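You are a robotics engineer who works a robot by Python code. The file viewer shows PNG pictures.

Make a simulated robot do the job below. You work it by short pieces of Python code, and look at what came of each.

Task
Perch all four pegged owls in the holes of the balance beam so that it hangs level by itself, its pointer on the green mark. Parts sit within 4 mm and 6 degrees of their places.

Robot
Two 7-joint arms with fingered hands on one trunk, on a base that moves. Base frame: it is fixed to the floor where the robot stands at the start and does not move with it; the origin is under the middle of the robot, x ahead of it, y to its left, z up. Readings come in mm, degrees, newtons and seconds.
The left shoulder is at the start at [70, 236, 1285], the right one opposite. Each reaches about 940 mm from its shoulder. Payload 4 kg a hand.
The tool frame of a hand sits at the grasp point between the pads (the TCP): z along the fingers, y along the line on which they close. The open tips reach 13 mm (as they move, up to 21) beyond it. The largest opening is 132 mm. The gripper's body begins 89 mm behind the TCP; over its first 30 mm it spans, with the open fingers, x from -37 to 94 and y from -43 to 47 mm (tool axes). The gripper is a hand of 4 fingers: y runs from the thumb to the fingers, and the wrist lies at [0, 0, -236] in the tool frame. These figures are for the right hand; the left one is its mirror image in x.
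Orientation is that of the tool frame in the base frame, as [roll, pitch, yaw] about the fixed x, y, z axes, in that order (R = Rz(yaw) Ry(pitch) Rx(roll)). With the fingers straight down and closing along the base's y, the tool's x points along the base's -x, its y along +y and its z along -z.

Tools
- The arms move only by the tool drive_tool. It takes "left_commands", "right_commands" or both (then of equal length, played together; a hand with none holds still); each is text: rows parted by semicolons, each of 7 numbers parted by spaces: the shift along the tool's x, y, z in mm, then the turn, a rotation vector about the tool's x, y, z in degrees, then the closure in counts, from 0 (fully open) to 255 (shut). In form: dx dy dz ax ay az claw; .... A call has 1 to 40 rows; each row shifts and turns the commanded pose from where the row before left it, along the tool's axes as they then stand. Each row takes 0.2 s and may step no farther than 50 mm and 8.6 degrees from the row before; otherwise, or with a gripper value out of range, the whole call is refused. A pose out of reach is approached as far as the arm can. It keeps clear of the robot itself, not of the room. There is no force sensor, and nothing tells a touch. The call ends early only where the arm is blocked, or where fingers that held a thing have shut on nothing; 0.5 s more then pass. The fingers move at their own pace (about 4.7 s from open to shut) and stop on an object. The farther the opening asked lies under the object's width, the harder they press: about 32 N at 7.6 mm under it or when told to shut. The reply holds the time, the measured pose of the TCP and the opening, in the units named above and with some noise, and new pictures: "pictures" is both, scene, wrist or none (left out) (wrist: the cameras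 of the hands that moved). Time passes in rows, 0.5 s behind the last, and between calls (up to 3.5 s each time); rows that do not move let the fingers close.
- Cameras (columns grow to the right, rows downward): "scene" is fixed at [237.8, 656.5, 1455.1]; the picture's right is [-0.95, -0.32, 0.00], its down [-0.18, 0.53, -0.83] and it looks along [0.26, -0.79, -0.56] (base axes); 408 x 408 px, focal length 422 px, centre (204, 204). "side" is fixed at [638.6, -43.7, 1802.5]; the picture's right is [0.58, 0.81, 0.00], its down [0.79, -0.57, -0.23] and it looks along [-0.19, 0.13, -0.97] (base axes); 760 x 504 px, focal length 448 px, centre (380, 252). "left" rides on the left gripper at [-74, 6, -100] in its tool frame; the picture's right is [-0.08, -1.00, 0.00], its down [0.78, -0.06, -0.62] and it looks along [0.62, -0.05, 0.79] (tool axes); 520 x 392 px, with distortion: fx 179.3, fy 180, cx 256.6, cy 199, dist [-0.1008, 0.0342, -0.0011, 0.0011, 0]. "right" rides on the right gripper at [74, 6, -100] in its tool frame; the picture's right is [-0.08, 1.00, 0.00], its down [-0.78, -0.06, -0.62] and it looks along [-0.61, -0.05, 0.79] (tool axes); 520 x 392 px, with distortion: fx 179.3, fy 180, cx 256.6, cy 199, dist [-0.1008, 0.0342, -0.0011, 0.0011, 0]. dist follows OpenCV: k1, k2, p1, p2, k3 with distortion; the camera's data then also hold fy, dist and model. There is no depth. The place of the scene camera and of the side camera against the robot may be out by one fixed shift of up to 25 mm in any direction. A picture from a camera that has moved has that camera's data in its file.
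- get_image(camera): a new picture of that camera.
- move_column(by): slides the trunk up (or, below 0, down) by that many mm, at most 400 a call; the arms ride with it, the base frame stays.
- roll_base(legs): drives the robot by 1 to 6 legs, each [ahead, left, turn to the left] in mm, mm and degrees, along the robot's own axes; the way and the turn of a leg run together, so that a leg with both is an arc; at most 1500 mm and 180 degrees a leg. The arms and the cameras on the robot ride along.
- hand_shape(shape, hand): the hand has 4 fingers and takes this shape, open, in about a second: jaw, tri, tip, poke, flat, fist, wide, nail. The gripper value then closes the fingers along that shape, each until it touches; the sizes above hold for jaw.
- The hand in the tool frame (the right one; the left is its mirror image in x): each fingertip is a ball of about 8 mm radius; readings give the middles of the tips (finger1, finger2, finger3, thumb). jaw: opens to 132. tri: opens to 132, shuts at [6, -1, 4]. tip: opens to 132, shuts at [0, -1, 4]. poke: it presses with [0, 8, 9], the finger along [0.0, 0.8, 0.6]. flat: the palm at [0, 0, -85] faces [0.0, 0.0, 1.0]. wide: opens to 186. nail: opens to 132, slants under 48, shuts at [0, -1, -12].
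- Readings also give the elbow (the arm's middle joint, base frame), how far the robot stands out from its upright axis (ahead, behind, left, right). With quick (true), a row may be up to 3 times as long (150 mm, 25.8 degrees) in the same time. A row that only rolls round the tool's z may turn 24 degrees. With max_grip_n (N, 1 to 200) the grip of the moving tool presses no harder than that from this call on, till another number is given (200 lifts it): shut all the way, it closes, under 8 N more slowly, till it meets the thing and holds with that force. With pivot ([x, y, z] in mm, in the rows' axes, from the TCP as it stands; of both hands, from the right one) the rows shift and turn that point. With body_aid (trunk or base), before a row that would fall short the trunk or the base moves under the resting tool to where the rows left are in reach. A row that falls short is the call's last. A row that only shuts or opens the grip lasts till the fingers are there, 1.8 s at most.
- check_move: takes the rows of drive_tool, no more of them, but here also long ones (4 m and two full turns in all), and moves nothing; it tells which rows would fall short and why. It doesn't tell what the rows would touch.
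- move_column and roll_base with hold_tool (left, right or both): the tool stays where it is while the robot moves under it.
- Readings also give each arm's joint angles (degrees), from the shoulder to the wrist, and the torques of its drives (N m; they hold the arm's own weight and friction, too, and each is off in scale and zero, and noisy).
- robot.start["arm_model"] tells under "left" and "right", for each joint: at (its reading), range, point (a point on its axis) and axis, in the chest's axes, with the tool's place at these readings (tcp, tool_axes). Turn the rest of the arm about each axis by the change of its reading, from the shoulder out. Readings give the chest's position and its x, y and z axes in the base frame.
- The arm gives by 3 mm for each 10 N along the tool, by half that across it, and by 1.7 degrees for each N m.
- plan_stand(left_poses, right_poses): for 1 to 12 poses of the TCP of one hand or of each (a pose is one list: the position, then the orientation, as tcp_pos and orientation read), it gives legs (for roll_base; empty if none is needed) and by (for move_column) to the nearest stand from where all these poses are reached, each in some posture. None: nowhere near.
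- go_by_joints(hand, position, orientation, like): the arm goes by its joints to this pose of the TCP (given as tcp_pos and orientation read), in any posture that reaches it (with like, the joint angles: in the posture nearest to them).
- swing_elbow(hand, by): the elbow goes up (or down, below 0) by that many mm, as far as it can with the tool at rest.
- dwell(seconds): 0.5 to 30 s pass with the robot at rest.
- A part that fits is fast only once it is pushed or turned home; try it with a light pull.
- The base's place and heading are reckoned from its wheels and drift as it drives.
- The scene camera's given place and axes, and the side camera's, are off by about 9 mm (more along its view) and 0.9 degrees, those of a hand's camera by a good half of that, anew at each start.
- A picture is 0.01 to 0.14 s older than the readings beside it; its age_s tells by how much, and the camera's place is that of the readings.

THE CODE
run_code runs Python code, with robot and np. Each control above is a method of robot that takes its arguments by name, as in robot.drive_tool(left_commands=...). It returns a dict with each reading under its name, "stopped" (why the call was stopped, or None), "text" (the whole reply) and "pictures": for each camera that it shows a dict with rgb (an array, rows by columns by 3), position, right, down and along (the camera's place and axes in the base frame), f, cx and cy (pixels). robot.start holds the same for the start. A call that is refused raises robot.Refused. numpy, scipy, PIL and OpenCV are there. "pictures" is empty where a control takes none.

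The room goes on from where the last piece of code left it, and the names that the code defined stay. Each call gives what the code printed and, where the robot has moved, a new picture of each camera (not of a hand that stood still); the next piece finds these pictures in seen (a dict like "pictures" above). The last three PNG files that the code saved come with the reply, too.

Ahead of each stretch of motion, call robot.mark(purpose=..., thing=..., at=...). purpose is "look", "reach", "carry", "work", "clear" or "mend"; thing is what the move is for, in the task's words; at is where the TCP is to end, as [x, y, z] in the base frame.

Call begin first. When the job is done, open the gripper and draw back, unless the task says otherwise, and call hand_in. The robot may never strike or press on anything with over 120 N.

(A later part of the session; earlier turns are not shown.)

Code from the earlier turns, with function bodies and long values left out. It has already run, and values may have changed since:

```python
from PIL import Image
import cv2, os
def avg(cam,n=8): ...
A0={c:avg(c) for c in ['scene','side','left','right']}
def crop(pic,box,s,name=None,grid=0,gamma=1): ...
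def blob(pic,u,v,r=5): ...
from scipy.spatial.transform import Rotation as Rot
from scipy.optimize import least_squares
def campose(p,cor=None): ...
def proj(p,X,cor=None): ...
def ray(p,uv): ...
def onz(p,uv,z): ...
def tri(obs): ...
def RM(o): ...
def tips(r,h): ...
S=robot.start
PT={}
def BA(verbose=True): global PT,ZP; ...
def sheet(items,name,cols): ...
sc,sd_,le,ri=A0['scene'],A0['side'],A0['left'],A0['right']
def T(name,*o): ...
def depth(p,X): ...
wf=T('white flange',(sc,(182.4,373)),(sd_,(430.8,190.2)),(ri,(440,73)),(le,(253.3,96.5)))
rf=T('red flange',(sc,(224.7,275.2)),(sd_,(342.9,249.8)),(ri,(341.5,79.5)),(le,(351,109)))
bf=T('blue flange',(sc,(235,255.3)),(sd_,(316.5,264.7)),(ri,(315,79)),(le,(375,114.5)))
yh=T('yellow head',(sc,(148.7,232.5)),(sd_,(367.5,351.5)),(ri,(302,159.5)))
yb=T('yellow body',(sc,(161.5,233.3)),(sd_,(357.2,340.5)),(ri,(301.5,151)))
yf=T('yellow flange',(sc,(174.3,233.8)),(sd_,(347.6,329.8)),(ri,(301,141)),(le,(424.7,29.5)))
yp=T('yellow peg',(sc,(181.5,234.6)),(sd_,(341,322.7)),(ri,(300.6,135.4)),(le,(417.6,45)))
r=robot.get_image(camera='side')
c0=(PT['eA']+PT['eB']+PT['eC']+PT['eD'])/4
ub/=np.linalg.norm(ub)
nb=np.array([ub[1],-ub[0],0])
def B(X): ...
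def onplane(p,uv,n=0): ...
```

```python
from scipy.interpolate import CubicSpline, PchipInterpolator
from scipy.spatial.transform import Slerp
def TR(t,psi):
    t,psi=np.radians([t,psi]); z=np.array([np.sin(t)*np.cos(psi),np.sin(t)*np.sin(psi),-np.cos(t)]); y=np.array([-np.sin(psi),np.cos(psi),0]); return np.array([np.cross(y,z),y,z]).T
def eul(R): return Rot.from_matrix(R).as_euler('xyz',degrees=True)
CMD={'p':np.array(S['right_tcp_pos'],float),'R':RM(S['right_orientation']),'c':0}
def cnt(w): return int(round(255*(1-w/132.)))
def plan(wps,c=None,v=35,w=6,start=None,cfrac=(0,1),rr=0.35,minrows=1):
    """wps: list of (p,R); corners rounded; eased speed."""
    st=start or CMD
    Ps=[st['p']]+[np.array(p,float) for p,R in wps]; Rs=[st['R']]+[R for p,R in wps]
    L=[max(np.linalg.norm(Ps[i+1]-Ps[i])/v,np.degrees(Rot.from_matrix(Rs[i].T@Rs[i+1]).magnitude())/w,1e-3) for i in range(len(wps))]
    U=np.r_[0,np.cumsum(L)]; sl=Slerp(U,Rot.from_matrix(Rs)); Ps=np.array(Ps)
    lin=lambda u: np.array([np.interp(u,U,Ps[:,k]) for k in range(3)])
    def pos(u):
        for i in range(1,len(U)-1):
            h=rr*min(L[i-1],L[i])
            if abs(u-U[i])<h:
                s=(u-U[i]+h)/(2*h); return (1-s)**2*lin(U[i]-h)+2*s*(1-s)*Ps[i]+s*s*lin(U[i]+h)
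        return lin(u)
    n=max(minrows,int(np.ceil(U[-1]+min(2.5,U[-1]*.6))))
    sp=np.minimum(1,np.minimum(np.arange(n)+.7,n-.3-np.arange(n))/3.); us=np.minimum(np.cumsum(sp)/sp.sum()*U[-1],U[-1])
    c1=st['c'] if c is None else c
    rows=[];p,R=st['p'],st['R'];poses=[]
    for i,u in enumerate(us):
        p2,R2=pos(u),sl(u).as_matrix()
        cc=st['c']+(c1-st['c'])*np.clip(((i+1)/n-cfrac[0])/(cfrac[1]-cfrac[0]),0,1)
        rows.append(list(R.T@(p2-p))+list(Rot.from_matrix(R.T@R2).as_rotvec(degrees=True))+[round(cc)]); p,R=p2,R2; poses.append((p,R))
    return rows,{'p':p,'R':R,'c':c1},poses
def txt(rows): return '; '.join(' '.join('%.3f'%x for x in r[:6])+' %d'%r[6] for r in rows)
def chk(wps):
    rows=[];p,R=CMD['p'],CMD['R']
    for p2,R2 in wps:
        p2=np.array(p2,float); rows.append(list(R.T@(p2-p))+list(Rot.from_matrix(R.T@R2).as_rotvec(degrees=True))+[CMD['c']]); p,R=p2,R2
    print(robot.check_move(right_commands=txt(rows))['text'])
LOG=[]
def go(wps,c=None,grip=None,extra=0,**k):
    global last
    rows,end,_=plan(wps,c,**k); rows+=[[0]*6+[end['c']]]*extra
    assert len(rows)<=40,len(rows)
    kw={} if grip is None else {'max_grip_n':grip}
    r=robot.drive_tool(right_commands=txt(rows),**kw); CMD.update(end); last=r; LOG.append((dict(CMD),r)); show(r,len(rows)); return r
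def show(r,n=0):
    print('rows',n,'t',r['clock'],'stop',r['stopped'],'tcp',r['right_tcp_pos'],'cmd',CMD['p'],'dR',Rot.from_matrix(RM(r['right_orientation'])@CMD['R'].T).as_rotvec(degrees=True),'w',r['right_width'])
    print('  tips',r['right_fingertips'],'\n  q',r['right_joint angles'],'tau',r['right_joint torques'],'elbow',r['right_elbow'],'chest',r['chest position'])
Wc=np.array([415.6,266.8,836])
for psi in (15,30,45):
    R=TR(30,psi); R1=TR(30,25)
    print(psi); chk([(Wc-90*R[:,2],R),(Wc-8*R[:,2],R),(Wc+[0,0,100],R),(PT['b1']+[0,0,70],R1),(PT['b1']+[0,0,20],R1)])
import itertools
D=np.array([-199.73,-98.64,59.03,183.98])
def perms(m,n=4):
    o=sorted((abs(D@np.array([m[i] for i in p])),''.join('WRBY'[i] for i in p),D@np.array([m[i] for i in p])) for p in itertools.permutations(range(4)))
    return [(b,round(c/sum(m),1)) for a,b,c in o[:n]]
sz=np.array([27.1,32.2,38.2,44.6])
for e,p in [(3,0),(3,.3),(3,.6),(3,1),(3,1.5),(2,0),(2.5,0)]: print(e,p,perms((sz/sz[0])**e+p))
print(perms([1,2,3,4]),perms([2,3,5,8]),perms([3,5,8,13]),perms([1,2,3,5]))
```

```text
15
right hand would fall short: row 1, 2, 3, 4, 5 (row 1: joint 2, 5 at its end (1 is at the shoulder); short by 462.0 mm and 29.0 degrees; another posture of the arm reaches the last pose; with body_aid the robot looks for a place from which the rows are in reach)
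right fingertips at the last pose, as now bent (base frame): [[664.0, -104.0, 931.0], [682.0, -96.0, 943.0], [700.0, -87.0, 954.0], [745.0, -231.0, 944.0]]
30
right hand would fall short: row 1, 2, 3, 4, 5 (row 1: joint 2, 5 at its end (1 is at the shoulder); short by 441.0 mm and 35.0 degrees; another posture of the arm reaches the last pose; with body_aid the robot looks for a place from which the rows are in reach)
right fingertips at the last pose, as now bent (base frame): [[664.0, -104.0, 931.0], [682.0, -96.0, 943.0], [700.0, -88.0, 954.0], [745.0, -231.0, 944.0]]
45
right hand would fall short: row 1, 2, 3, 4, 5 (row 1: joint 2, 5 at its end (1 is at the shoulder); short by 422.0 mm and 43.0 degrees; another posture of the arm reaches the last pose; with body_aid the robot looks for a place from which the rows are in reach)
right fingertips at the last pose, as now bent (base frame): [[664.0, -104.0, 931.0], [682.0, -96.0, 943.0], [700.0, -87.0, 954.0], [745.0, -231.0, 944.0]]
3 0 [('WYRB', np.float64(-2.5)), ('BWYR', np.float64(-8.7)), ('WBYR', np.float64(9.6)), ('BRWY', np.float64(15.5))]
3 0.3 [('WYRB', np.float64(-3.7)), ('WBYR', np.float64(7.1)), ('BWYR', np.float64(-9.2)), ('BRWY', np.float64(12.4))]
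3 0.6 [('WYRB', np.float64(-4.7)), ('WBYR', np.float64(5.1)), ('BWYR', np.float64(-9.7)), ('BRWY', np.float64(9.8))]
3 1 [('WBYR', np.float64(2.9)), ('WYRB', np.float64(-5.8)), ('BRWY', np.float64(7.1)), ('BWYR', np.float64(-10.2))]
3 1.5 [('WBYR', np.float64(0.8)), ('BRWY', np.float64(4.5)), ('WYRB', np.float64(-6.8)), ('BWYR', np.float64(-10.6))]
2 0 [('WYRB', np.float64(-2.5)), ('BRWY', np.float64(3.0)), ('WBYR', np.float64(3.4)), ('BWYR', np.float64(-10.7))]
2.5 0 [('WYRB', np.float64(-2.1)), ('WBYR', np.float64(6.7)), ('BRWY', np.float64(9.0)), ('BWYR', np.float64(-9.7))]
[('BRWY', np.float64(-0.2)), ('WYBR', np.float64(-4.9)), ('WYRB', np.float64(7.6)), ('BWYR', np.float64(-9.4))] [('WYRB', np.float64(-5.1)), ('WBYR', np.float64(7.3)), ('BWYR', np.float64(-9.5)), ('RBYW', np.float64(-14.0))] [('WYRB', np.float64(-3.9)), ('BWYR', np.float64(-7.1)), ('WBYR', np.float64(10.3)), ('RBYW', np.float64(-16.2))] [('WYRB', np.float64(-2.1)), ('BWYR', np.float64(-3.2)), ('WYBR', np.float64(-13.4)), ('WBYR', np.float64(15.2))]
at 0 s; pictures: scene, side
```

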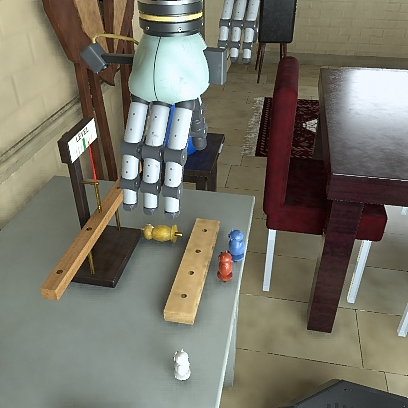

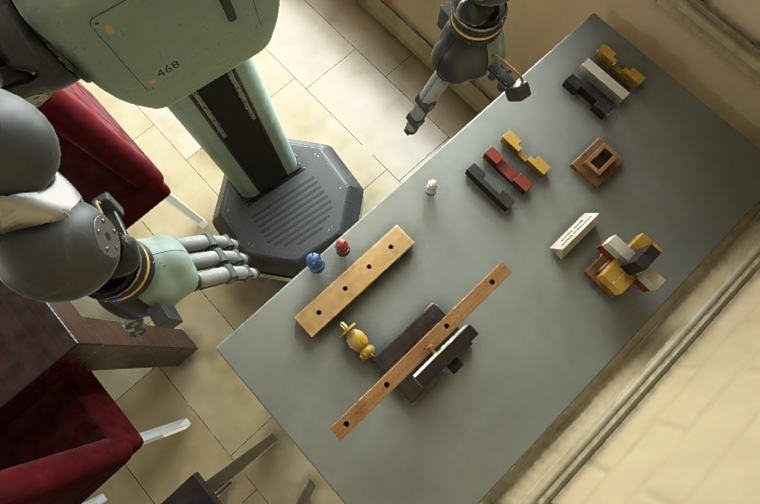

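```python
AM=S['arm_model']
def fk(q,h='right',chest=(1.8,-0.6,1284.6)):
    m=AM[h]; R=np.eye(3); t=np.zeros(3); pts=[]
    for i in range(7):
        p=np.array(m['point'][i]); pts.append(R@p+t+chest)
        Ri=cv2.Rodrigues(np.array(m['axis'][i])*np.radians(q[i]-m['at'][i]))[0]
        t=R@(p-Ri@p)+t; R=R@Ri
    return R@np.array(m['tcp'])+t+chest, R@np.array(m['tool_axes']).T, np.array(pts)
def ik(p,R,q0,h='right',chest=(1.8,-0.6,1284.6),wc=0.5):
    rg=np.array(AM[h]['range']); mid=rg.mean(1); hw=(rg[:,1]-rg[:,0])/2
    def f(q):
        a,b,_=fk(q,h,chest); return np.r_[a-p,3*np.degrees(cv2.Rodrigues(b@R.T)[0].ravel()),wc*((q-mid)/hw)**3]
    s=least_squares(f,np.clip(q0,rg[:,0]+.1,rg[:,1]-.1),bounds=(rg[:,0],rg[:,1]),max_nfev=150)
    return s.x,np.linalg.norm(s.fun[:6]),fk(s.x,h,chest)[2][3]
Rc=np.array([413.6,23.8,840]);Bc=np.array([408.7,-43,845]);Yc=np.array([597,-64,818])
poses={'W':(Wc,TR(30,40)),'Wup':(Wc+[-30,-20,90],TR(30,40)),'R':(Rc,TR(35,20)),'B':(Bc,TR(40,20)),'Y':(Yc,TR(-5,7.5)),'Yup':(Yc+[-30,0,200],TR(-5,7.5)),'b1':(PT['b1']+[0,0,25],TR(30,20)),'b2Y':(PT['b2']+[0,0,35],TR(82,7.5)),'b3':(PT['b3']+[0,0,25],TR(35,15)),'b4':(PT['b4']+[0,0,25],TR(40,30)),'b4Y':(PT['b4']+[0,0,35],TR(82,30))}
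rng=np.random.default_rng(0)
for k,(p,R) in poses.items():
    for q0 in (AM['right']['at'],[20,40,0,80,0,-60,0],[20,40,0,80,0,60,0]):
        q,e,el=ik(p,R,np.array(q0,float)); print(k,q.round(0),round(e,1),el.round(0))
```

```text
W [-66. 147.  45. 133.  -7. -12.  36.] 292.5 [ 354. -407. 1389.]
W [ 27. -10. -66.  86. -29. -78. -31.] 0.0 [ 232. -145.  991.]
W [ 26. -10. -66.  86. -27. -78. -32.] 0.0 [ 230. -145.  989.]
Wup [-66. 147.  52. 135. -11. -14.  40.] 229.1 [ 354. -405. 1392.]
Wup [ 23. -11. -71. 102.  19. -95. -74.] 0.0 [ 208. -141.  980.]
Wup [ 20. -11. -66. 102.   0. -95. -61.] 0.0 [ 197. -139.  976.]
R [-66. 147.  32. 135.  -8. -26.  47.] 132.4 [ 353. -412. 1383.]
R [ 21.  26. -65. 122. -29. -82. -10.] 0.0 [ 199. -361.  987.]
R [ 21.  27. -73. 122.   7. -82. -39.] 0.0 [ 195. -367.  988.]
B [-66. 147.  25. 137.  -4. -34.  42.] 94.3 [ 353. -414. 1381.]
B [ 19.  38. -80. 129.  39. -72. -64.] 0.0 [ 168. -426. 1010.]
B [  7.  32. -69. 129.  47. -70. -83.] 0.0 [ 117. -397.  979.]
Y [-66. 147.  34. 109. -21.   4.  64.] 149.0 [ 354. -411. 1384.]
Y [  32.  -10.  -14.   68.   -1. -106.  -79.] 0.0 [ 276. -167. 1013.]
Y [  80.    3. -105.   48.  -76.    6.   39.] 0.0 [ 410. -225. 1217.]
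Yup [-66. 147.  63. 104. -56.  17.  67.] 68.0 [ 354. -402. 1398.]
Yup [  27.   -9.  -16.  104.    0. -115.  -79.] 76.6 [ 249. -170.  994.]
Yup [ 111.   10. -117.   79.  -74.   29.   59.] 0.0 [ 398. -267. 1395.]
b1 [-66. 147.  38.  95. -21.  -3.  41.] 36.1 [ 354. -409. 1386.]
b1 [ 53.  24. -33.  76. -79. -48.  -3.] 0.0 [ 343. -362. 1110.]
b1 [ 64.  32. -56.  79. -71. -33.   7.] 0.0 [ 353. -399. 1164.]
b2Y [-66. 147.  32. 113.   8. -40.  35.] 108.8 [ 353. -412. 1384.]
b2Y [ 23.  20. -55.  95.  37. -30. -68.] 0.0 [ 215. -332.  983.]
b2Y [ 12.  10. -37.  96.  27. -24. -81.] 0.0 [ 167. -276.  953.]
b3 [-66. 147.  48. 111. -14. -13.  49.] 167.6 [ 354. -406. 1390.]
b3 [ 56.  -1. -50.  71. -65. -65.  11.] 0.0 [ 369. -209. 1109.]
b3 [ 52.  -2. -45.  72. -62. -70.   3.] 0.0 [ 357. -202. 1091.]
b4 [-66. 147.  51. 115.  -9. -11.  37.] 240.3 [ 354. -405. 1391.]
b4 [ 63.  -8. -66.  62. -49. -51.   0.] 0.0 [ 377. -161. 1142.]
b4 [ 66.  -7. -70.  62. -50. -47.   5.] 0.0 [ 384. -162. 1156.]
b4Y [-66. 147.  47. 117.   4. -20.  24.] 242.8 [ 354. -406. 1390.]
b4Y [ 46.   2. -87.  74.  33. -31. -45.] 0.0 [ 320. -217. 1044.]
b4Y [ 21.  -9. -50.  76.  18. -18. -82.] 0.0 [ 212. -157.  977.]
at 0 s; pictures: none, as the robot has not moved
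```

```python
q0=np.array(AM['right']['at'])
for p,t,psi in [([420,0,990],25,5),([400,10,970],30,0),([430,-20,1010],20,5)]:
    R=TR(t,psi)
    for g in ([30,35,-70,120,-20,-85,-20],[70,40,-90,120,-50,-70,20]):
        q,e,el=ik(np.array(p,float),R,np.array(g,float),wc=0.05); print(p,t,psi,q.round(0),round(e,1),el.round(0))
        for s in np.linspace(0,1,7):
            a,b,pts=fk(q0+(q-q0)*s); print('    ',a.round(0),b[:,2],pts[3].round(0),pts[5].round(0))
for k,(p,R) in poses.items(): print(k,robot.plan_stand(right_poses=[list(map(float,p))+list(map(float,eul(R)))])['text'])
```

```text
[420, 0, 990] 25 5 [  16.    8.  -48.  133.    0. -115.  -46.] 15.2 [ 183. -263.  957.]
     [ 442. -189. 1230.] [ 0.  0. -1.] [ 234. -406. 1540.] [ 441. -190. 1466.]
     [ 536. -319. 1201.] [ 0.41  0.12 -0.91] [ 170. -515. 1469.] [ 440. -346. 1415.]
     [ 580. -407. 1138.] [ 0.7   0.1  -0.71] [ 115. -576. 1350.] [ 415. -431. 1306.]
     [ 591. -419. 1051.] [ 0.83 -0.02 -0.56] [  90. -576. 1208.] [ 396. -414. 1183.]
     [ 577. -338.  971.] [ 0.81 -0.13 -0.57] [ 101. -515. 1077.] [ 386. -307. 1106.]
     [ 528. -179.  939.] [ 0.68 -0.09 -0.73] [ 138. -403.  987.] [ 367. -157. 1111.]
     [422.  -1. 984.] [ 0.47  0.1  -0.88] [ 183. -263.  957.] [ 312.  -23. 1192.]
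[420, 0, 990] 25 5 [ 104.    7. -103.  128.  -83.  -18.  116.] 0.0 [ 408. -249. 1364.]
     [ 442. -189. 1230.] [ 0.  0. -1.] [ 234. -406. 1540.] [ 441. -190. 1466.]
     [ 449. -370. 1228.] [ 0.2   0.09 -0.97] [ 122. -518. 1484.] [ 401. -392. 1459.]
     [ 436. -412. 1135.] [ 0.27  0.28 -0.92] [  83. -578. 1353.] [ 373. -479. 1353.]
     [ 456. -298. 1048.] [ 0.21  0.49 -0.85] [ 147. -572. 1230.] [ 407. -413. 1248.]
     [ 455. -121. 1023.] [ 0.08  0.53 -0.84] [ 273. -502. 1188.] [ 435. -246. 1222.]
     [ 415.   -2. 1010.] [ 0.1   0.34 -0.93] [ 382. -386. 1248.] [ 390.  -83. 1231.]
     [420.   0. 990.] [ 0.42  0.04 -0.91] [ 408. -249. 1364.] [ 321.   -9. 1204.]
[400, 10, 970] 30 0 [  22.   14.  -61.  133.    0. -115.  -28.] 7.8 [ 214. -294.  973.]
     [ 442. -189. 1230.] [ 0.  0. -1.] [ 234. -406. 1540.] [ 441. -190. 1466.]
     [ 534. -327. 1197.] [ 0.4   0.09 -0.91] [ 168. -512. 1474.] [ 440. -349. 1413.]
     [ 574. -417. 1126.] [ 0.67  0.07 -0.74] [ 116. -574. 1360.] [ 415. -433. 1300.]
     [ 583. -418. 1031.] [ 0.8  -0.03 -0.6 ] [  96. -579. 1223.] [ 395. -411. 1174.]
     [ 569. -321.  952.] [ 0.79 -0.11 -0.61] [ 114. -525. 1095.] [ 383. -295. 1095.]
     [ 515. -155.  926.] [ 0.68 -0.08 -0.72] [ 161. -424. 1006.] [ 353. -136. 1097.]
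     [401.   9. 967.] [ 0.52  0.04 -0.86] [ 214. -294.  973.] [ 279.    1. 1169.]
[400, 10, 970] 30 0 [ 106.   -4. -110.  129.  -84.  -22.  134.] 0.0 [ 401. -181. 1373.]
     [ 442. -189. 1230.] [ 0.  0. -1.] [ 234. -406. 1540.] [ 441. -190. 1466.]
     [ 447. -375. 1220.] [ 0.2   0.11 -0.97] [ 119. -525. 1474.] [ 400. -401. 1450.]
     [ 435. -400. 1114.] [ 0.25  0.33 -0.91] [  88. -582. 1331.] [ 376. -478. 1329.]
     [ 452. -258. 1029.] [ 0.16  0.53 -0.83] [ 168. -561. 1204.] [ 415. -383. 1225.]
     [ 432.  -68. 1012.] [ 0.02  0.53 -0.85] [ 304. -469. 1176.] [ 427. -194. 1212.]
     [377.  35. 993.] [ 0.09  0.3  -0.95] [ 403. -331. 1253.] [ 355.  -35. 1217.]
     [400.  10. 970.] [ 0.5   0.   -0.87] [ 401. -181. 1373.] [ 282.   10. 1175.]
[430, -20, 1010] 20 5 [  12.    5.  -40.  135.    0. -115.  -55.] 32.1 [ 163. -248.  949.]
     [ 442. -189. 1230.] [ 0.  0. -1.] [ 234. -406. 1540.] [ 441. -190. 1466.]
     [ 536. -312. 1203.] [ 0.41  0.13 -0.9 ] [ 170. -517. 1466.] [ 439. -344. 1416.]
     [ 582. -398. 1147.] [ 0.71  0.12 -0.69] [ 115. -577. 1344.] [ 414. -427. 1310.]
     [ 594. -416. 1068.] [ 0.85 -0.01 -0.53] [  86. -574. 1201.] [ 393. -413. 1193.]
     [ 579. -349.  991.] [ 0.83 -0.15 -0.54] [  91. -509. 1068.] [ 383. -315. 1119.]
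     [ 532. -201.  955.] [ 0.69 -0.1  -0.72] [ 123. -392.  978.] [ 369. -176. 1124.]
     [434. -20. 997.] [ 0.46  0.14 -0.88] [ 163. -248.  949.] [ 326.  -53. 1204.]
[430, -20, 1010] 20 5 [104.  14. -99. 127. -84. -11. 107.] 0.0 [ 404. -292. 1363.]
     [ 442. -189. 1230.] [ 0.  0. -1.] [ 234. -406. 1540.] [ 441. -190. 1466.]
     [ 448. -364. 1235.] [ 0.2   0.09 -0.98] [ 123. -514. 1490.] [ 401. -386. 1466.]
     [ 433. -414. 1153.] [ 0.27  0.28 -0.92] [  79. -575. 1368.] [ 370. -480. 1371.]
     [ 452. -319. 1068.] [ 0.22  0.48 -0.85] [ 133. -577. 1248.] [ 401. -432. 1269.]
     [ 460. -156. 1039.] [ 0.09  0.54 -0.84] [ 253. -520. 1201.] [ 438. -283. 1237.]
     [ 430.  -34. 1028.] [ 0.07  0.36 -0.93] [ 364. -418. 1251.] [ 412. -120. 1247.]
     [ 430.  -20. 1010.] [ 0.34  0.03 -0.94] [ 404. -292. 1363.] [ 349.  -27. 1232.]
W legs: []
by: 0.0
Wup legs: []
by: 0.0
R legs: []
by: 0.0
B legs: []
by: 0.0
Y legs: [[75.0, 0.0, 0.0]]
by: 0.0
Yup legs: []
by: 0.0
b1 legs: []
by: 0.0
b2Y legs: []
by: 0.0
b3 legs: []
by: -100.0
b4 legs: [[75.0, 0.0, 0.0]]
by: 0.0
b4Y legs: []
by: -100.0
at 0 s; pictures: scene, side
```

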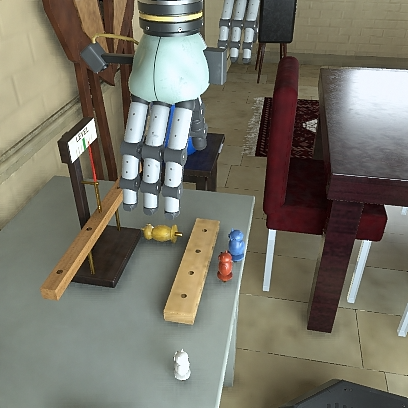

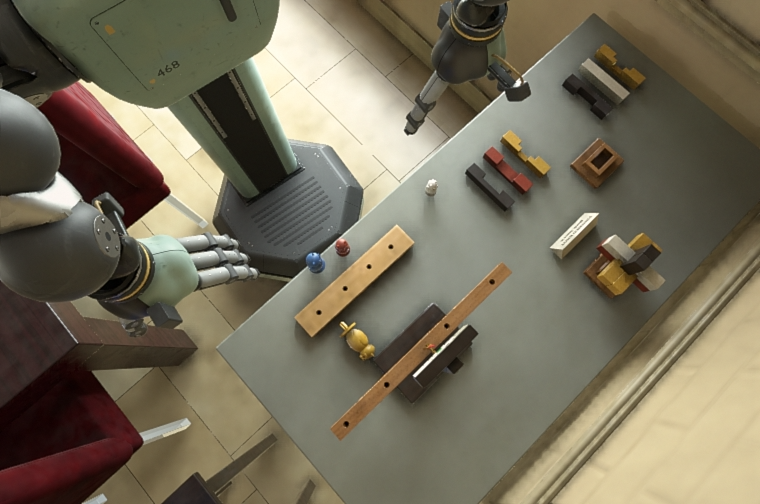

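```python
def ps(p,R,h='right'):
    r=robot.plan_stand(**{h+'_poses':[list(map(float,p))+list(map(float,eul(R)))]}); return r['text'].replace('\n',' ').replace('legs: ','').replace('by: ','')
for k,p,ts,pss in [('b3',PT['b3']+[0,0,28],(30,35,45,55),(7,20,35)),('b4',PT['b4']+[0,0,30],(35,45,55),(20,35,50)),('Y',Yc,(-10,-5,0,10),(7.5,))]:
    for t in ts:
        for psi in pss:
            q,e,el=ik(p,TR(t,psi),np.array([40,0,-40,70,-30,-70,-20.]))
            print(k,t,psi,ps(p,TR(t,psi)),q.round(0),round(e,1))
```

```text
b3 30 7 [[0.0, 75.0, 0.0]] 0.0 [ 56.  -8. -41.  62. -70. -75.  14.] 0.0
b3 30 20 [[0.0, 75.0, 0.0]] 0.0 [ 50.  -8. -33.  67. -66. -75.  -9.] 0.0
b3 30 35 [[75.0, 0.0, 0.0]] 0.0 [ 50.  -7. -27.  65. -70. -69. -24.] 0.0
b3 35 7 [] -100.0 [ 52.  -5. -44.  70. -60. -76.   8.] 0.0
b3 35 20 [] -100.0 [ 47.  -3. -38.  74. -58. -72. -11.] 0.0
b3 35 35 [] -100.0 [ 45.  -4. -29.  73. -63. -67. -28.] 0.0
b3 45 7 [] 0.0 [ 48.   3. -56.  82. -31. -76.  -8.] 0.0
b3 45 20 [] 0.0 [ 44.   5. -49.  85. -36. -67. -20.] 0.0
b3 45 35 [] 0.0 [ 41.   5. -39.  84. -47. -57. -32.] 0.0
b3 55 7 [] 0.0 [ 54.  10. -75.  87. -10. -72.  -9.] 0.0
b3 55 20 [] 0.0 [ 50.  15. -69.  91. -16. -60. -17.] 0.0
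b3 55 35 [] 0.0 [ 38.  12. -47.  90. -28. -48. -38.] 0.0
b4 35 20 [[75.0, 75.0, 0.0]] 0.0 [ 58. -16. -52.  56. -47. -67.  -7.] 0.0
b4 35 35 [[75.0, 0.0, 0.0]] 0.0 [ 64. -11. -60.  56. -56. -48.  -5.] 0.0
b4 35 50 [[75.0, 0.0, 0.0]] 0.0 [ 55. -14. -38.  54. -55. -55. -39.] 0.0
b4 45 20 [[0.0, 75.0, 0.0]] 0.0 [ 57.  -8. -66.  67. -35. -63.  -4.] 0.0
b4 45 35 [[75.0, 0.0, 0.0]] 0.0 [ 53.  -5. -58.  70. -38. -54. -21.] 0.0
b4 45 50 [[75.0, 0.0, 0.0]] 0.0 [ 49.  -7. -45.  67. -46. -47. -40.] 0.0
b4 55 20 [[75.0, 0.0, 0.0]] 0.0 [ 56.  -3. -77.  75. -12. -62. -13.] 0.0
b4 55 35 [] -100.0 [ 46.  -1. -61.  78. -16. -51. -37.] 0.0
b4 55 50 [] -100.0 [ 44.  -1. -49.  74. -33. -40. -46.] 0.0
Y -10 7.5 [[75.0, 75.0, 0.0]] 0.0 [  38.  -14.    0.   57.  -35. -109.  -54.] 0.0
Y -5 7.5 [[75.0, 0.0, 0.0]] 0.0 [  32.  -10.  -14.   68.   -0. -106.  -80.] 0.0
Y 0 7.5 [] -100.0 [  28.   -9.  -14.   74.   -5. -104.  -76.] 0.0
Y 10 7.5 [] 0.0 [ 23.  -8. -12.  83. -27. -97. -57.] 0.0
at 0 s; pictures: scene, side
```

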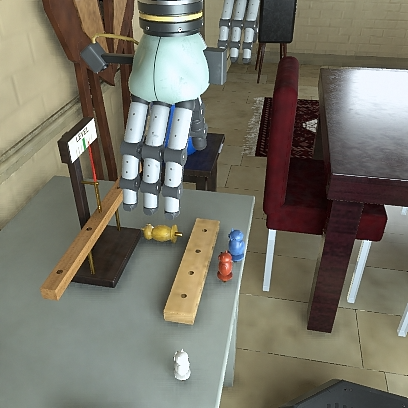

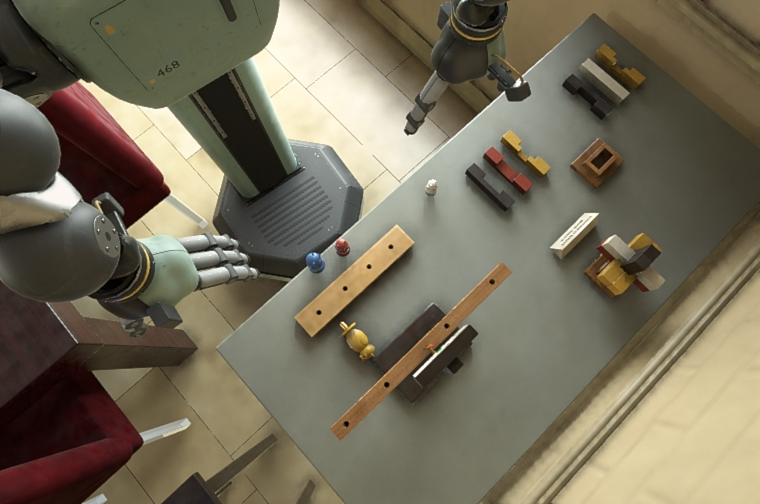

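```python
def ik_el(p,R,zel,q0,h='right',chest=(1.8,-0.6,1284.6)):
    def f(q):
        a,b,pts=fk(q,h,chest); return np.r_[a-p,3*np.degrees(cv2.Rodrigues(b@R.T)[0].ravel()),pts[3][2]-zel]
    s=least_squares(f,q0,max_nfev=100); return s.x,np.linalg.norm(s.fun),fk(s.x,h,chest)[2][3]
for p,t,psi in [([440,10,1000],38,10),([420,20,970],38,5),([400,24,920],38,0),([409,24,847],38,0)]:
    q=np.array([30,35,-70,120,-20,-85,-20.]); print(p,t,psi)
    for zel in (980,1020,1060,1100,1150,1200):
        q,e,el=ik_el(np.array(p,float),TR(t,psi),zel,q)
        path=np.array([fk(q0+(q-q0)*s)[0] for s in np.linspace(0,1,30)]); d=path[-1]-path[0]; d/=np.linalg.norm(d); dev=np.linalg.norm(np.cross(path-path[0],d),axis=1).max()
        print('  ',q.round(0),round(e,1),el.round(0),'dev',round(dev),'minz',path[:,2].min().round(),'maxx',path[:,0].max().round())
```

```text
[440, 10, 1000] 38 10
   [  24.   15.  -57.  134.   -0. -109.  -39.] 0.0 [ 225. -302.  980.] dev 318 minz 964.0 maxx 593.0
   [  36.   20.  -71.  134.   21. -110.  -45.] 0.0 [ 275. -329. 1020.] dev 302 minz 995.0 maxx 621.0
   [  47.   22.  -83.  134.   38. -111.  -49.] 0.0 [ 315. -338. 1060.] dev 293 minz 1000.0 maxx 639.0
   [  57.   22.  -94.  133.   52. -112.  -53.] 0.0 [ 347. -335. 1100.] dev 285 minz 1000.0 maxx 651.0
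   [  68.   19. -106.  132.   69. -114.  -56.] 0.0 [ 379. -321. 1150.] dev 278 minz 1000.0 maxx 663.0
   [  78.   15. -116.  131.   83. -117.  -58.] 0.0 [ 401. -298. 1200.] dev 272 minz 1000.0 maxx 672.0
[420, 20, 970] 38 5
   [  25.   15.  -63.  132.  -10. -110.  -21.] 0.0 [ 225. -302.  980.] dev 341 minz 919.0 maxx 570.0
   [  37.   20.  -77.  132.   12. -110.  -27.] 0.0 [ 277. -325. 1020.] dev 323 minz 955.0 maxx 604.0
   [  48.   20.  -89.  132.   30. -111.  -32.] 0.0 [ 319. -328. 1060.] dev 311 minz 970.0 maxx 627.0
   [  58.   19. -100.  131.   46. -112.  -37.] 0.0 [ 352. -320. 1100.] dev 301 minz 970.0 maxx 645.0
   [  69.   15. -112.  130.   64. -114.  -41.] 0.0 [ 384. -298. 1150.] dev 292 minz 970.0 maxx 662.0
   [  78.    9. -123.  129.   80. -118.  -44.] 0.0 [ 405. -265. 1200.] dev 284 minz 970.0 maxx 675.0
[400, 24, 920] 38 0
   [  25.   17.  -69.  128.  -21. -109.   -1.] 0.0 [ 222. -307.  980.] dev 371 minz 858.0 maxx 546.0
   [  38.   20.  -85.  128.    5. -108.  -10.] 0.0 [ 277. -325. 1020.] dev 350 minz 896.0 maxx 582.0
   [  49.   19.  -98.  127.   26. -109.  -17.] 0.0 [ 321. -320. 1060.] dev 336 minz 920.0 maxx 613.0
   [  59.   16. -110.  127.   45. -111.  -23.] 0.0 [ 357. -302. 1100.] dev 325 minz 920.0 maxx 638.0
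   [  70.    9. -123.  125.   67. -114.  -29.] 0.0 [ 389. -264. 1150.] dev 315 minz 920.0 maxx 661.0
   [  79.    0. -134.  124.   86. -119.  -34.] 0.0 [ 406. -215. 1200.] dev 309 minz 920.0 maxx 679.0
[409, 24, 847] 38 0
   [ 24.  17. -69. 118. -44. -99.  23.] 0.0 [ 220. -312.  980.] dev 407 minz 782.0 maxx 522.0
   [ 37.  22. -89. 119.  -2. -98.   1.] 0.0 [ 272. -336. 1020.] dev 375 minz 824.0 maxx 564.0
   [  50.   18. -110.  118.   39.  -99.  -20.] 0.0 [ 323. -316. 1060.] dev 358 minz 847.0 maxx 620.0
   [  61.    9. -126.  115.   73. -104.  -36.] 0.0 [ 363. -266. 1100.] dev 356 minz 847.0 maxx 656.0
   [  71.   -3. -140.  111.   99. -113.  -44.] 0.0 [ 388. -199. 1150.] dev 360 minz 847.0 maxx 677.0
   [  80.  -17. -154.  108.  118. -123.  -43.] 0.0 [ 387. -124. 1200.] dev 364 minz 847.0 maxx 689.0
at 0 s; pictures: none, as the robot has not moved
```

```python
print('chair foot',onz(sd_,(203,224),0),onz(sc,(266,290),0),onz(sc,(352,302),0),onz(ri,(167,87),0))
print('table leg',onz(sd_,(190,342),0),onz(sc,(320,332),0))
T('dining corner',(sc,(319,176)),(sd_,(78,343)))
for z in (800,850,900,950,1000): print(z,onz(sc,(288,57),z),onz(sc,(283,105),z),onz(sd_,(80,85),z),onz(ri,(0,100),z))
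T('stool corner',(sc,(212,171)),(ri,(170,157)))
crop(sc,(230,30,408,340),3,'a.png',20,0.6)
crop(le,(300,60,520,392),3,'b.png',20,0.6)
```

```text
chair foot [-215.63 -336.54    0.  ] [ 428.17 -765.71    0.  ] [  45.38 -813.24    0.  ] [ 433.24 -776.77    0.  ]
table leg [ 172.06 -623.71    0.  ] [ 164.75 -598.61    0.  ]
dining corner [ 247.5  -575.29  766.65] [ 8.9 -3.8  5.   4.5]
800 [  568.82 -1749.4    800.  ] [  470.98 -1023.37   800.  ] [-319.26 -269.9   800.  ] [ 395.34 -879.63  800.  ]
850 [  543.26 -1560.88   850.  ] [ 453.11 -891.82  850.  ] [-270.37 -258.28  850.  ] [ 393.09 -814.31  850.  ]
900 [  517.71 -1372.35   900.  ] [ 435.23 -760.26  900.  ] [-221.47 -246.66  900.  ] [ 390.84 -748.99  900.  ]
950 [  492.16 -1183.82   950.  ] [ 417.35 -628.71  950.  ] [-172.57 -235.04  950.  ] [ 388.59 -683.67  950.  ]
1000 [ 466.6 -995.3 1000. ] [ 399.48 -497.15 1000.  ] [-123.67 -223.42 1000.  ] [ 386.34 -618.34 1000.  ]
stool corner [ 615.2  -517.02  738.65] [-0.1 -0.  -0.  -0.1]
at 0 s; pictures: a.png, b.png
```

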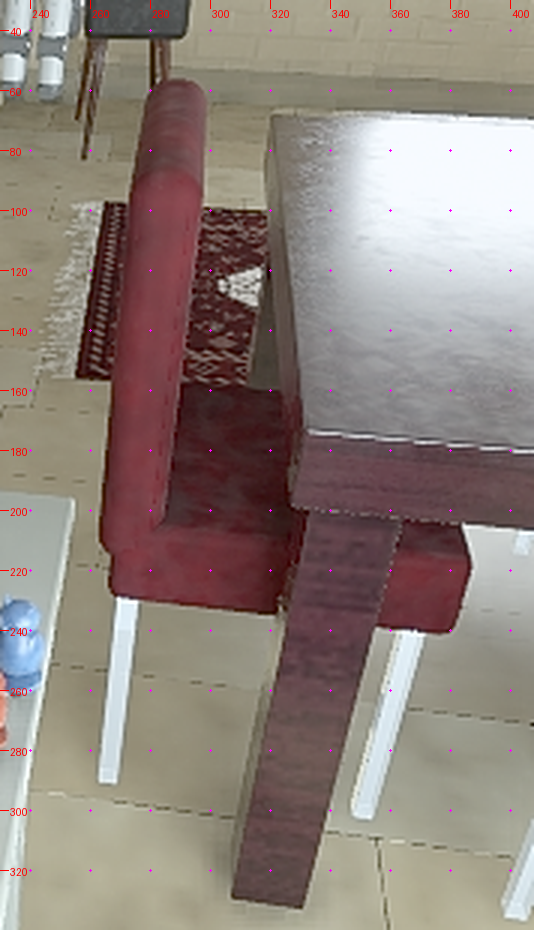

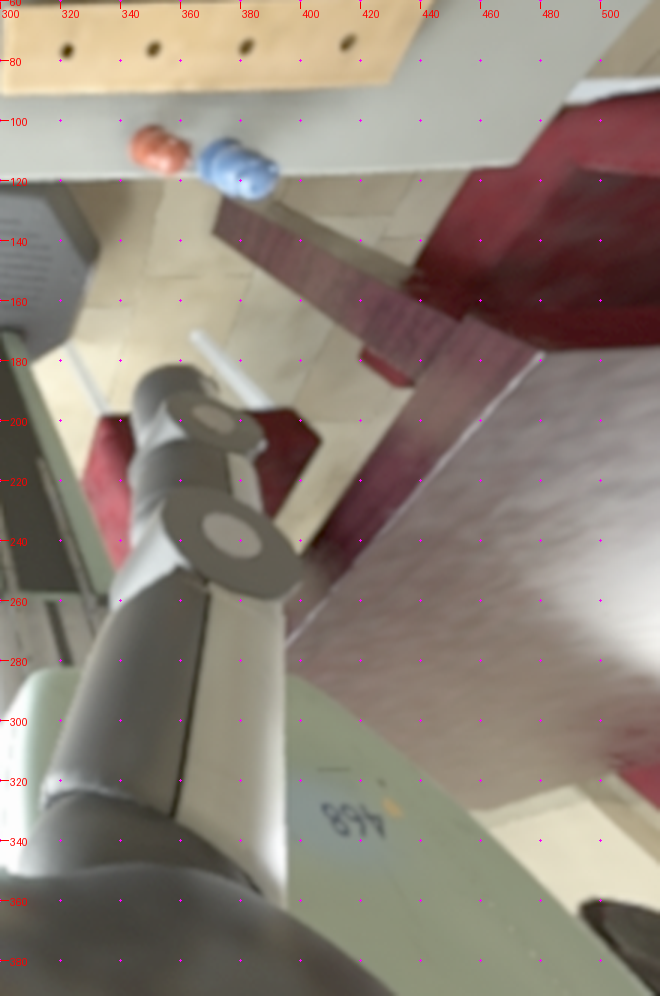

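```python
p=np.array([435.,10,995]); R=TR(38,15)
q,e,el=ik_el(p,R,1020,np.array([36,20,-71,134,21,-110,-45.])); print(q)
robot.mark(purpose='reach',thing='red owl',at=[409,23,847])
try:
    r=robot.go_by_joints(hand='right',position=p.tolist(),orientation=eul(R).tolist(),like=q.tolist())
    CMD.update(p=p,R=R); last=r; print(r['text']); show(r)
except robot.Refused as ex: print('refused',ex)
```

```text
[  35.48   22.37  -72.83  135.37   27.62 -106.43  -53.5 ]
refused it found no way there; nothing moved
at 0 s; pictures: scene, side
```

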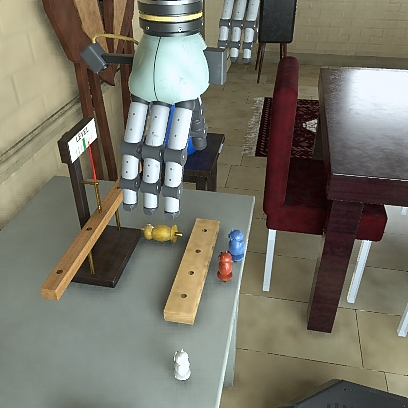

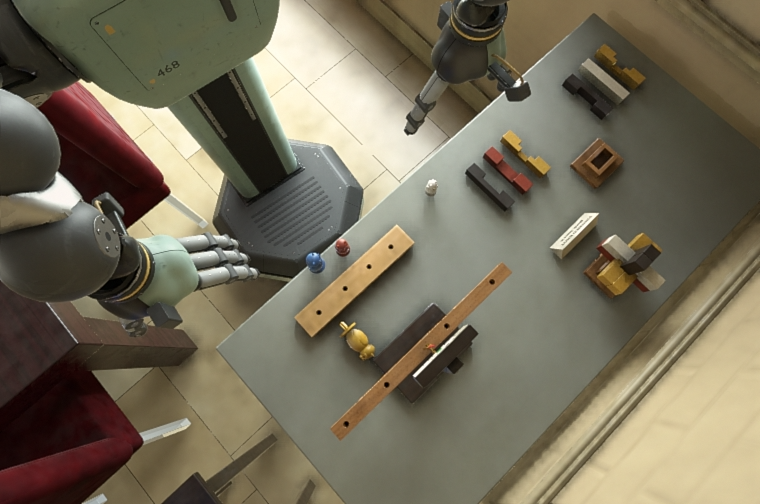

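```python
from scipy.optimize import minimize
goal=np.array([400.,24,920]); Rg=TR(38,10)
rg=np.array(AM['right']['range'])
def pathinfo(q,qs=q0):
    path=np.array([fk(qs+(q-qs)*s)[0] for s in np.linspace(0,1,13)]); d=path[-1]-path[0]; L=np.linalg.norm(d); d/=L
    s=np.clip((path-path[0])@d,0,L); dev=np.linalg.norm(path-path[0]-s[:,None]*d,axis=1).max()
    return path,dev,np.linalg.norm(np.diff(path,axis=0),axis=1).sum(),min(path[0,2],path[-1,2])-path[:,2].min()
def cost(q):
    path,dev,L,sink=pathinfo(q); a,b,pts=fk(q)
    return L+np.linalg.norm(a-goal)+2*np.degrees(Rot.from_matrix(b@Rg.T).magnitude())+max(0,dev-160)**2+max(0,sink-20)**2+max(0,1010-a[2])**2
for j2max,j6max in [(70,-25),(55,-40),(45,-55)]:
    bd=[(a+8,b-8) for a,b in rg]; bd[1]=(0,j2max); bd[5]=(-105,j6max); bd[4]=(-65,65)
    s=minimize(cost,[20,40,-40,125,20,-70,-60],bounds=bd,method='L-BFGS-B',options={'maxiter':60,'eps':1e-3})
    path,dev,L,sink=pathinfo(s.x); a,b,pts=fk(s.x)
    print(s.x.round(0),round(s.fun),a.round(0),'z',b[:,2],'y',b[:,1],'el',pts[3].round(0),'dev',round(dev),'L',round(L),'sink',round(sink),np.degrees(Rot.from_matrix(b@Rg.T).magnitude()))
    print(path[::2].round(0).tolist())
```

```text
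[ -17.    1.  -52.  136.   65.  -25. -137.] 622 [ 467.  -86. 1010.] z [ 0.95 -0.06 -0.3 ] y [ 0.03  0.99 -0.13] el [ -12. -218.  946.] dev 136 L 393 sink 0 36.24813063632878
[[442.0, -189.0, 1230.0], [496.0, -245.0, 1166.0], [523.0, -254.0, 1108.0], [536.0, -239.0, 1079.0], [536.0, -223.0, 1062.0], [514.0, -187.0, 1031.0], [467.0, -86.0, 1010.0]]
[  -3.   18.  -55.  136.   65.  -40. -119.] 666 [ 495.  -83. 1010.] z [ 0.95  0.1  -0.31] y [-0.13  0.99 -0.09] el [  68. -316.  945.] dev 160 L 428 sink 0 34.46680363780222
[[442.0, -189.0, 1230.0], [509.0, -248.0, 1180.0], [549.0, -266.0, 1135.0], [571.0, -260.0, 1111.0], [574.0, -246.0, 1089.0], [551.0, -201.0, 1047.0], [495.0, -83.0, 1010.0]]
[ -0.  34. -40. 136.  38. -55. -83.] 726 [ 540. -154. 1010.] z [ 0.92  0.12 -0.38] y [-0.14  0.99 -0.03] el [  92. -415.  987.] dev 160 L 423 sink 0 29.960583729100474
[[442.0, -189.0, 1230.0], [514.0, -255.0, 1192.0], [561.0, -290.0, 1155.0], [589.0, -299.0, 1125.0], [597.0, -290.0, 1095.0], [582.0, -250.0, 1053.0], [540.0, -154.0, 1010.0]]
at 0 s; pictures: none, as the robot has not moved
```

```python
best=[]
for p,t,psi in [([480,-80,1000],62,10),([470,-90,990],58,15),([470,-70,1000],65,12),([480,-120,1000],55,15),([460,-80,975],62,12)]:
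    p=np.array(p,float);R=TR(t,psi);q=np.array([-3,18,-55,136,55,-50,-110.])
    for j1 in (-10,-5,0,5,10):
        def f(q):
            a,b,pts=fk(q); return np.r_[a-p,3*np.degrees(cv2.Rodrigues(b@R.T)[0].ravel()),q[0]-j1]
        s=least_squares(f,q); q=s.x; path,dev,L,sink=pathinfo(q)
        print(p,t,psi,q.round(0),round(np.linalg.norm(s.fun),1),fk(q)[2][3].round(0),round(dev),round(L),round(sink))
```

```text
[ 480.  -80. 1000.] 62 10 [ -10.    5.  -45.  140.   62.  -53. -131.] 0.0 [  31. -247.  938.] 180 473 0
[ 480.  -80. 1000.] 62 10 [  -5.   10.  -50.  140.   69.  -54. -130.] 0.0 [  59. -276.  939.] 183 481 0
[ 480.  -80. 1000.] 62 10 [  -0.   15.  -55.  140.   75.  -55. -128.] 0.0 [  87. -299.  942.] 186 493 0
[ 480.  -80. 1000.] 62 10 [   5.   18.  -60.  139.   81.  -56. -127.] 0.0 [ 114. -317.  949.] 190 508 0
[ 480.  -80. 1000.] 62 10 [  10.   21.  -65.  139.   87.  -57. -127.] 0.0 [ 140. -331.  957.] 193 524 0
[470. -90. 990.] 58 15 [ -10.   13.  -41.  142.   53.  -63. -121.] 0.0 [  33. -294.  943.] 184 481 0
[470. -90. 990.] 58 15 [  -5.   19.  -47.  142.   59.  -63. -119.] 0.0 [  61. -327.  948.] 186 483 0
[470. -90. 990.] 58 15 [  -0.   23.  -53.  142.   65.  -64. -116.] 0.0 [  88. -352.  956.] 187 486 0
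[470. -90. 990.] 58 15 [   5.   27.  -58.  142.   70.  -64. -114.] 0.0 [ 114. -371.  966.] 189 492 0
[470. -90. 990.] 58 15 [  10.   30.  -64.  142.   74.  -65. -113.] 0.0 [ 138. -386.  977.] 191 498 0
[ 470.  -70. 1000.] 65 12 [ -10.   13.  -49.  141.   58.  -49. -122.] 0.0 [  30. -290.  943.] 166 450 0
[ 470.  -70. 1000.] 65 12 [  -5.   17.  -54.  140.   65.  -50. -120.] 0.0 [  58. -313.  945.] 168 451 0
[ 470.  -70. 1000.] 65 12 [   0.   20.  -59.  140.   71.  -51. -119.] 0.0 [  85. -331.  950.] 170 456 0
[ 470.  -70. 1000.] 65 12 [   5.   23.  -65.  140.   76.  -51. -118.] 0.0 [ 112. -346.  957.] 173 463 0
[ 470.  -70. 1000.] 65 12 [  10.   25.  -70.  140.   82.  -52. -118.] 0.0 [ 137. -356.  965.] 176 471 0
[ 480. -120. 1000.] 55 15 [-10.  21. -27. 144.  17. -72. -86.] 0.0 [  40. -346.  955.] 188 478 0
[ 480. -120. 1000.] 55 15 [ -5.  32. -25. 144.  -9. -72. -52.] 0.0 [  71. -407.  980.] 204 518 6
[ 480. -120. 1000.] 55 15 [  0.  37. -26. 144. -22. -72. -34.] 0.0 [  97. -434.  999.] 219 551 12
[ 480. -120. 1000.] 55 15 [  5.  41. -29. 144. -30. -72. -21.] 0.0 [ 120. -453. 1016.] 231 577 16
[ 480. -120. 1000.] 55 15 [ 10.  44. -33. 144. -35. -72. -11.] 0.0 [ 140. -467. 1033.] 241 599 18
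[460. -80. 975.] 62 12 [ -10.   18.  -50.  140.   59.  -51. -116.] 0.0 [  30. -320.  949.] 169 464 0
[460. -80. 975.] 62 12 [  -5.   22.  -56.  140.   65.  -51. -115.] 0.0 [  58. -341.  952.] 171 467 0
[460. -80. 975.] 62 12 [  -0.   25.  -61.  140.   70.  -52. -114.] 0.0 [  84. -357.  958.] 174 472 0
[460. -80. 975.] 62 12 [   5.   27.  -67.  140.   76.  -53. -113.] 0.0 [ 110. -370.  965.] 177 479 0
[460. -80. 975.] 62 12 [  10.   29.  -72.  139.   81.  -53. -112.] 0.0 [ 134. -379.  974.] 180 486 0
at 0 s; pictures: none, as the robot has not moved
```

```python
p=np.array([462.,-68,972]); R=TR(63,13); q=np.array([-5,22,-56,140,65,-51,-115.])
def f(q):
    a,b,pts=fk(q); return np.r_[a-p,3*np.degrees(cv2.Rodrigues(b@R.T)[0].ravel()),q[0]+5]
q=least_squares(f,q).x; print(q,pathinfo(q)[1:])
robot.mark(purpose='reach',thing='red owl',at=[409,23,847])
try:
    r=robot.go_by_joints(hand='right',position=p.tolist(),orientation=eul(R).tolist(),like=q.tolist())
    CMD.update(p=p,R=R); last=r; print(r['text']); show(r)
except robot.Refused as ex: print('refused',ex)
```

```text
[  -5.     21.69  -56.24  138.36   61.8   -49.7  -112.41] (np.float64(176.25508744692848), np.float64(482.8491827446178), np.float64(0.0))
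refused it found no way there; nothing moved
at 0 s; pictures: scene, side
```

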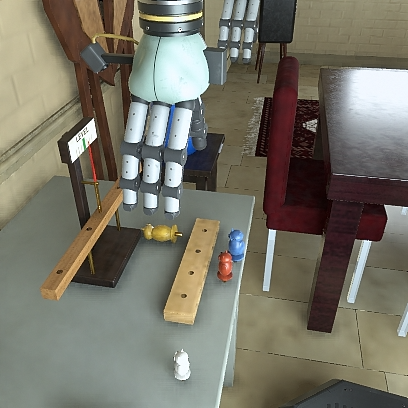

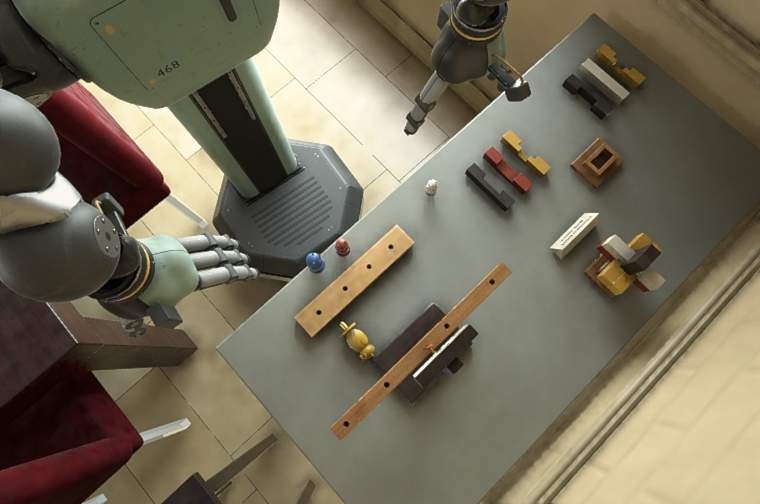

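```python
def dev2(q,qs=q0):
    path=pathinfo(q,qs)[0]; s=np.linspace(0,1,len(path))[:,None]; return np.linalg.norm(path-(path[0]*(1-s)+path[-1]*s),axis=1).max()
print(dev2(q))
CAND=[]
for dmax,j4max,j2max,j6max in [(160,133,60,-35),(140,133,60,-20),(150,125,60,-25),(120,130,70,-10),(100,130,75,-5)]:
    def cost(q):
        path,dev,L,sink=pathinfo(q); a,b,pts=fk(q); s=np.linspace(0,1,len(path))[:,None]; dev=np.linalg.norm(path-(path[0]*(1-s)+path[-1]*s),axis=1).max()
        return L+np.linalg.norm(a-goal)+2*np.degrees(Rot.from_matrix(b@Rg.T).magnitude())+max(0,dev-dmax)**2+max(0,sink-20)**2+max(0,975-a[2])**2
    bd=[(a+12,b-12) for a,b in rg]; bd[1]=(12,j2max); bd[5]=(-105,j6max); bd[4]=(-62,62); bd[3]=(20,j4max)
    s=minimize(cost,[-5,20,-50,125,50,-40,-110],bounds=bd,method='L-BFGS-B',options={'maxiter':80,'eps':1e-3})
    path,dev,L,sink=pathinfo(s.x); a,b,pts=fk(s.x); CAND.append(s.x)
    print(s.x.round(0),round(s.fun),a.round(0),'z',b[:,2],'y',b[:,1],'el',pts[3].round(0),'dev',round(dev),round(dev2(s.x)),'L',round(L),'sink',round(sink),np.degrees(Rot.from_matrix(b@Rg.T).magnitude()))
chk([(np.array([462.,-68,972]),TR(63,13))])
chk([(np.array([540.,-230,1080]),TR(50,13)),(np.array([462.,-68,972]),TR(63,13))])
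chk([(np.array([448.,-188,950]),TR(0,0))])
```

```text
182.73608574471052
[  -7.   20.  -54.  133.   62.  -35. -111.] 670 [486. -94. 975.] z [ 0.95  0.07 -0.31] y [-0.09  0.99 -0.06] el [  44. -332.  950.] dev 159 160 L 445 sink 0 34.15790442494925
[ -18.   12.  -54.  133.   62.  -20. -121.] 628 [450. -89. 975.] z [ 0.97 -0.03 -0.25] y [-0.    0.99 -0.11] el [ -21. -284.  951.] dev 140 140 L 417 sink 0 38.34925241122772
[ -4.  28. -51. 125.  57. -25. -95.] 742 [ 532. -148.  975.] z [ 0.99 -0.   -0.14] y [-0.01  1.   -0.09] el [  66. -381.  967.] dev 150 150 L 428 sink 0 44.9783236298439
[ -19.   12.  -50.  130.   62.  -10. -120.] 639 [ 461. -130.  985.] z [ 0.98 -0.16 -0.13] y [ 0.13  0.97 -0.18] el [ -26. -285.  953.] dev 117 120 L 366 sink 0 47.369282577836586
[ -19.   19.  -46.  130.   58.   -5. -112.] 642 [ 475. -167. 1010.] z [ 0.99 -0.16  0.02] y [ 0.16  0.97 -0.16] el [ -19. -325.  959.] dev 90 100 L 307 sink 0 55.61497219195317
right hand would fall short: row 1 (row 1: joint 1, 4, 5 at its end (1 is at the shoulder); short by 137.0 mm and 31.0 degrees; another posture of the arm reaches the last pose; with body_aid the robot looks for a place from which the rows are in reach)
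right fingertips at the last pose, as now bent (base frame): [[438.0, 2.0, 951.0], [449.0, 5.0, 971.0], [459.0, 7.0, 992.0], [481.0, -141.0, 972.0]]
right hand would fall short: row 2 (row 2: joint 1, 4 at its end (1 is at the shoulder); short by 147.0 mm and 9.0 degrees; another posture of the arm reaches the last pose; with body_aid the robot looks for a place from which the rows are in reach)
right fingertips at the last pose, as now bent (base frame): [[438.0, 2.0, 951.0], [448.0, 5.0, 971.0], [459.0, 7.0, 992.0], [481.0, -141.0, 972.0]]
every row is in reach
right fingertips at the last pose, as now bent (base frame): [[424.0, -114.0, 946.0], [447.0, -114.0, 946.0], [470.0, -114.0, 947.0], [447.0, -263.0, 947.0]]
at 0 s; pictures: scene, side
```

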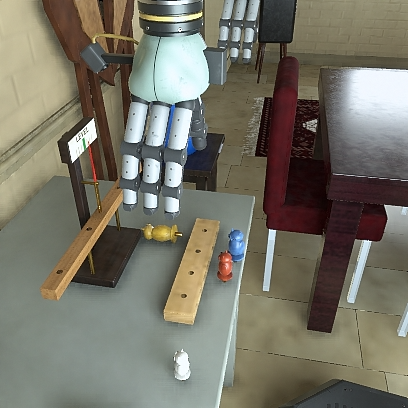

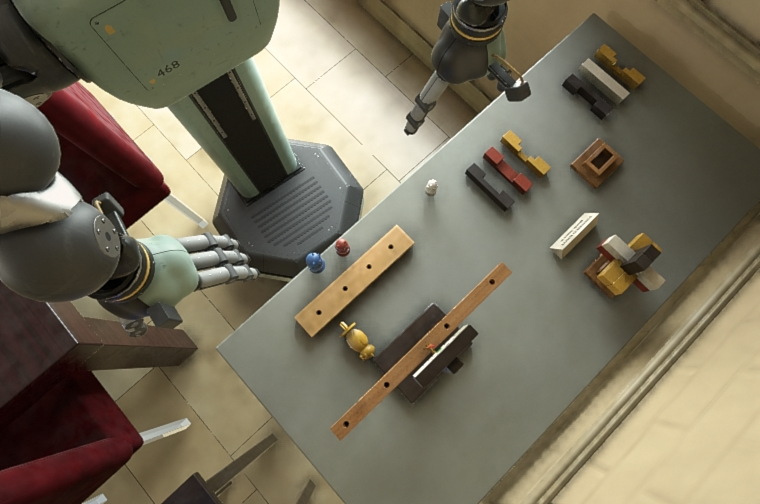

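```python
def chk(wps,quiet=False):
    rows=[];p,R=CMD['p'],CMD['R']
    for p2,R2 in wps:
        p2=np.array(p2,float); rows.append(list(R.T@(p2-p))+list(Rot.from_matrix(R.T@R2).as_rotvec(degrees=True))+[CMD['c']]); p,R=p2,R2
    t=robot.check_move(right_commands=txt(rows))['text'].split('\n')[0]
    if not quiet: print(t[:170])
    return t
tail=[([400,24,920],TR(38,10)),([409,24,847],TR(38,5)),([430,24,950],TR(38,10)),(PT['b3']+[0,0,70],TR(38,15)),(PT['b3']+[0,0,28],TR(38,15))]
for via in [[([448,-188,950],TR(0,0))],[([448,-188,1050],TR(0,0))],[([448,-188,950],TR(30,10))],[([520,-188,950],TR(30,10))],[([560,-260,1000],TR(30,10))],[([560,-300,1050],TR(20,0)),([540,-200,960],TR(38,0))],[([560,-300,1050],TR(50,0)),([540,-200,960],TR(60,0))],[([448,-300,1000],TR(0,0)),([480,-200,930],TR(30,0))]]:
    print([v[0] for v in via]); chk(via+tail)
```

```text
[[448, -188, 950]]
right hand would fall short: row 2, 3, 4, 5, 6 (row 2: joint 1, 2 at its end (1 is at the shoulder); short by 187.0 mm and 33.0 degrees; another posture of the arm reache
[[448, -188, 1050]]
right hand would fall short: row 2, 3, 4, 5, 6 (row 2: joint 1, 2 at its end (1 is at the shoulder); short by 177.0 mm and 27.0 degrees; another posture of the arm reache
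[[448, -188, 950]]
right hand would fall short: row 2, 3, 4, 5, 6 (row 2: joint 1, 2 at its end (1 is at the shoulder); short by 185.0 mm and 6.0 degrees; another posture of the arm reaches
[[520, -188, 950]]
right hand would fall short: row 2, 3, 4, 5, 6 (row 2: joint 1, 2 at its end (1 is at the shoulder); short by 196.0 mm and 7.0 degrees; another posture of the arm reaches
[[560, -260, 1000]]
right hand would fall short: row 2, 3, 4, 5, 6 (row 2: joint 1, 2 at its end (1 is at the shoulder); short by 189.0 mm and 4.0 degrees; another posture of the arm reaches
[[560, -300, 1050], [540, -200, 960]]
right hand would fall short: row 3, 4, 5, 6, 7 (row 3: joint 1, 2 at its end (1 is at the shoulder); short by 233.0 mm and 8.0 degrees; another posture of the arm reaches
[[560, -300, 1050], [540, -200, 960]]
right hand would fall short: row 2, 3, 4, 5, 6, 7 (row 2: joint 1, 2 at its end (1 is at the shoulder); short by 6.0 mm and 1.0 degrees; another posture of the arm reache
[[448, -300, 1000], [480, -200, 930]]
right hand would fall short: row 3, 4, 5, 6, 7 (row 3: joint 1, 2 at its end (1 is at the shoulder); short by 220.0 mm and 11.0 degrees; another posture of the arm reache
at 0 s; pictures: scene, side
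```

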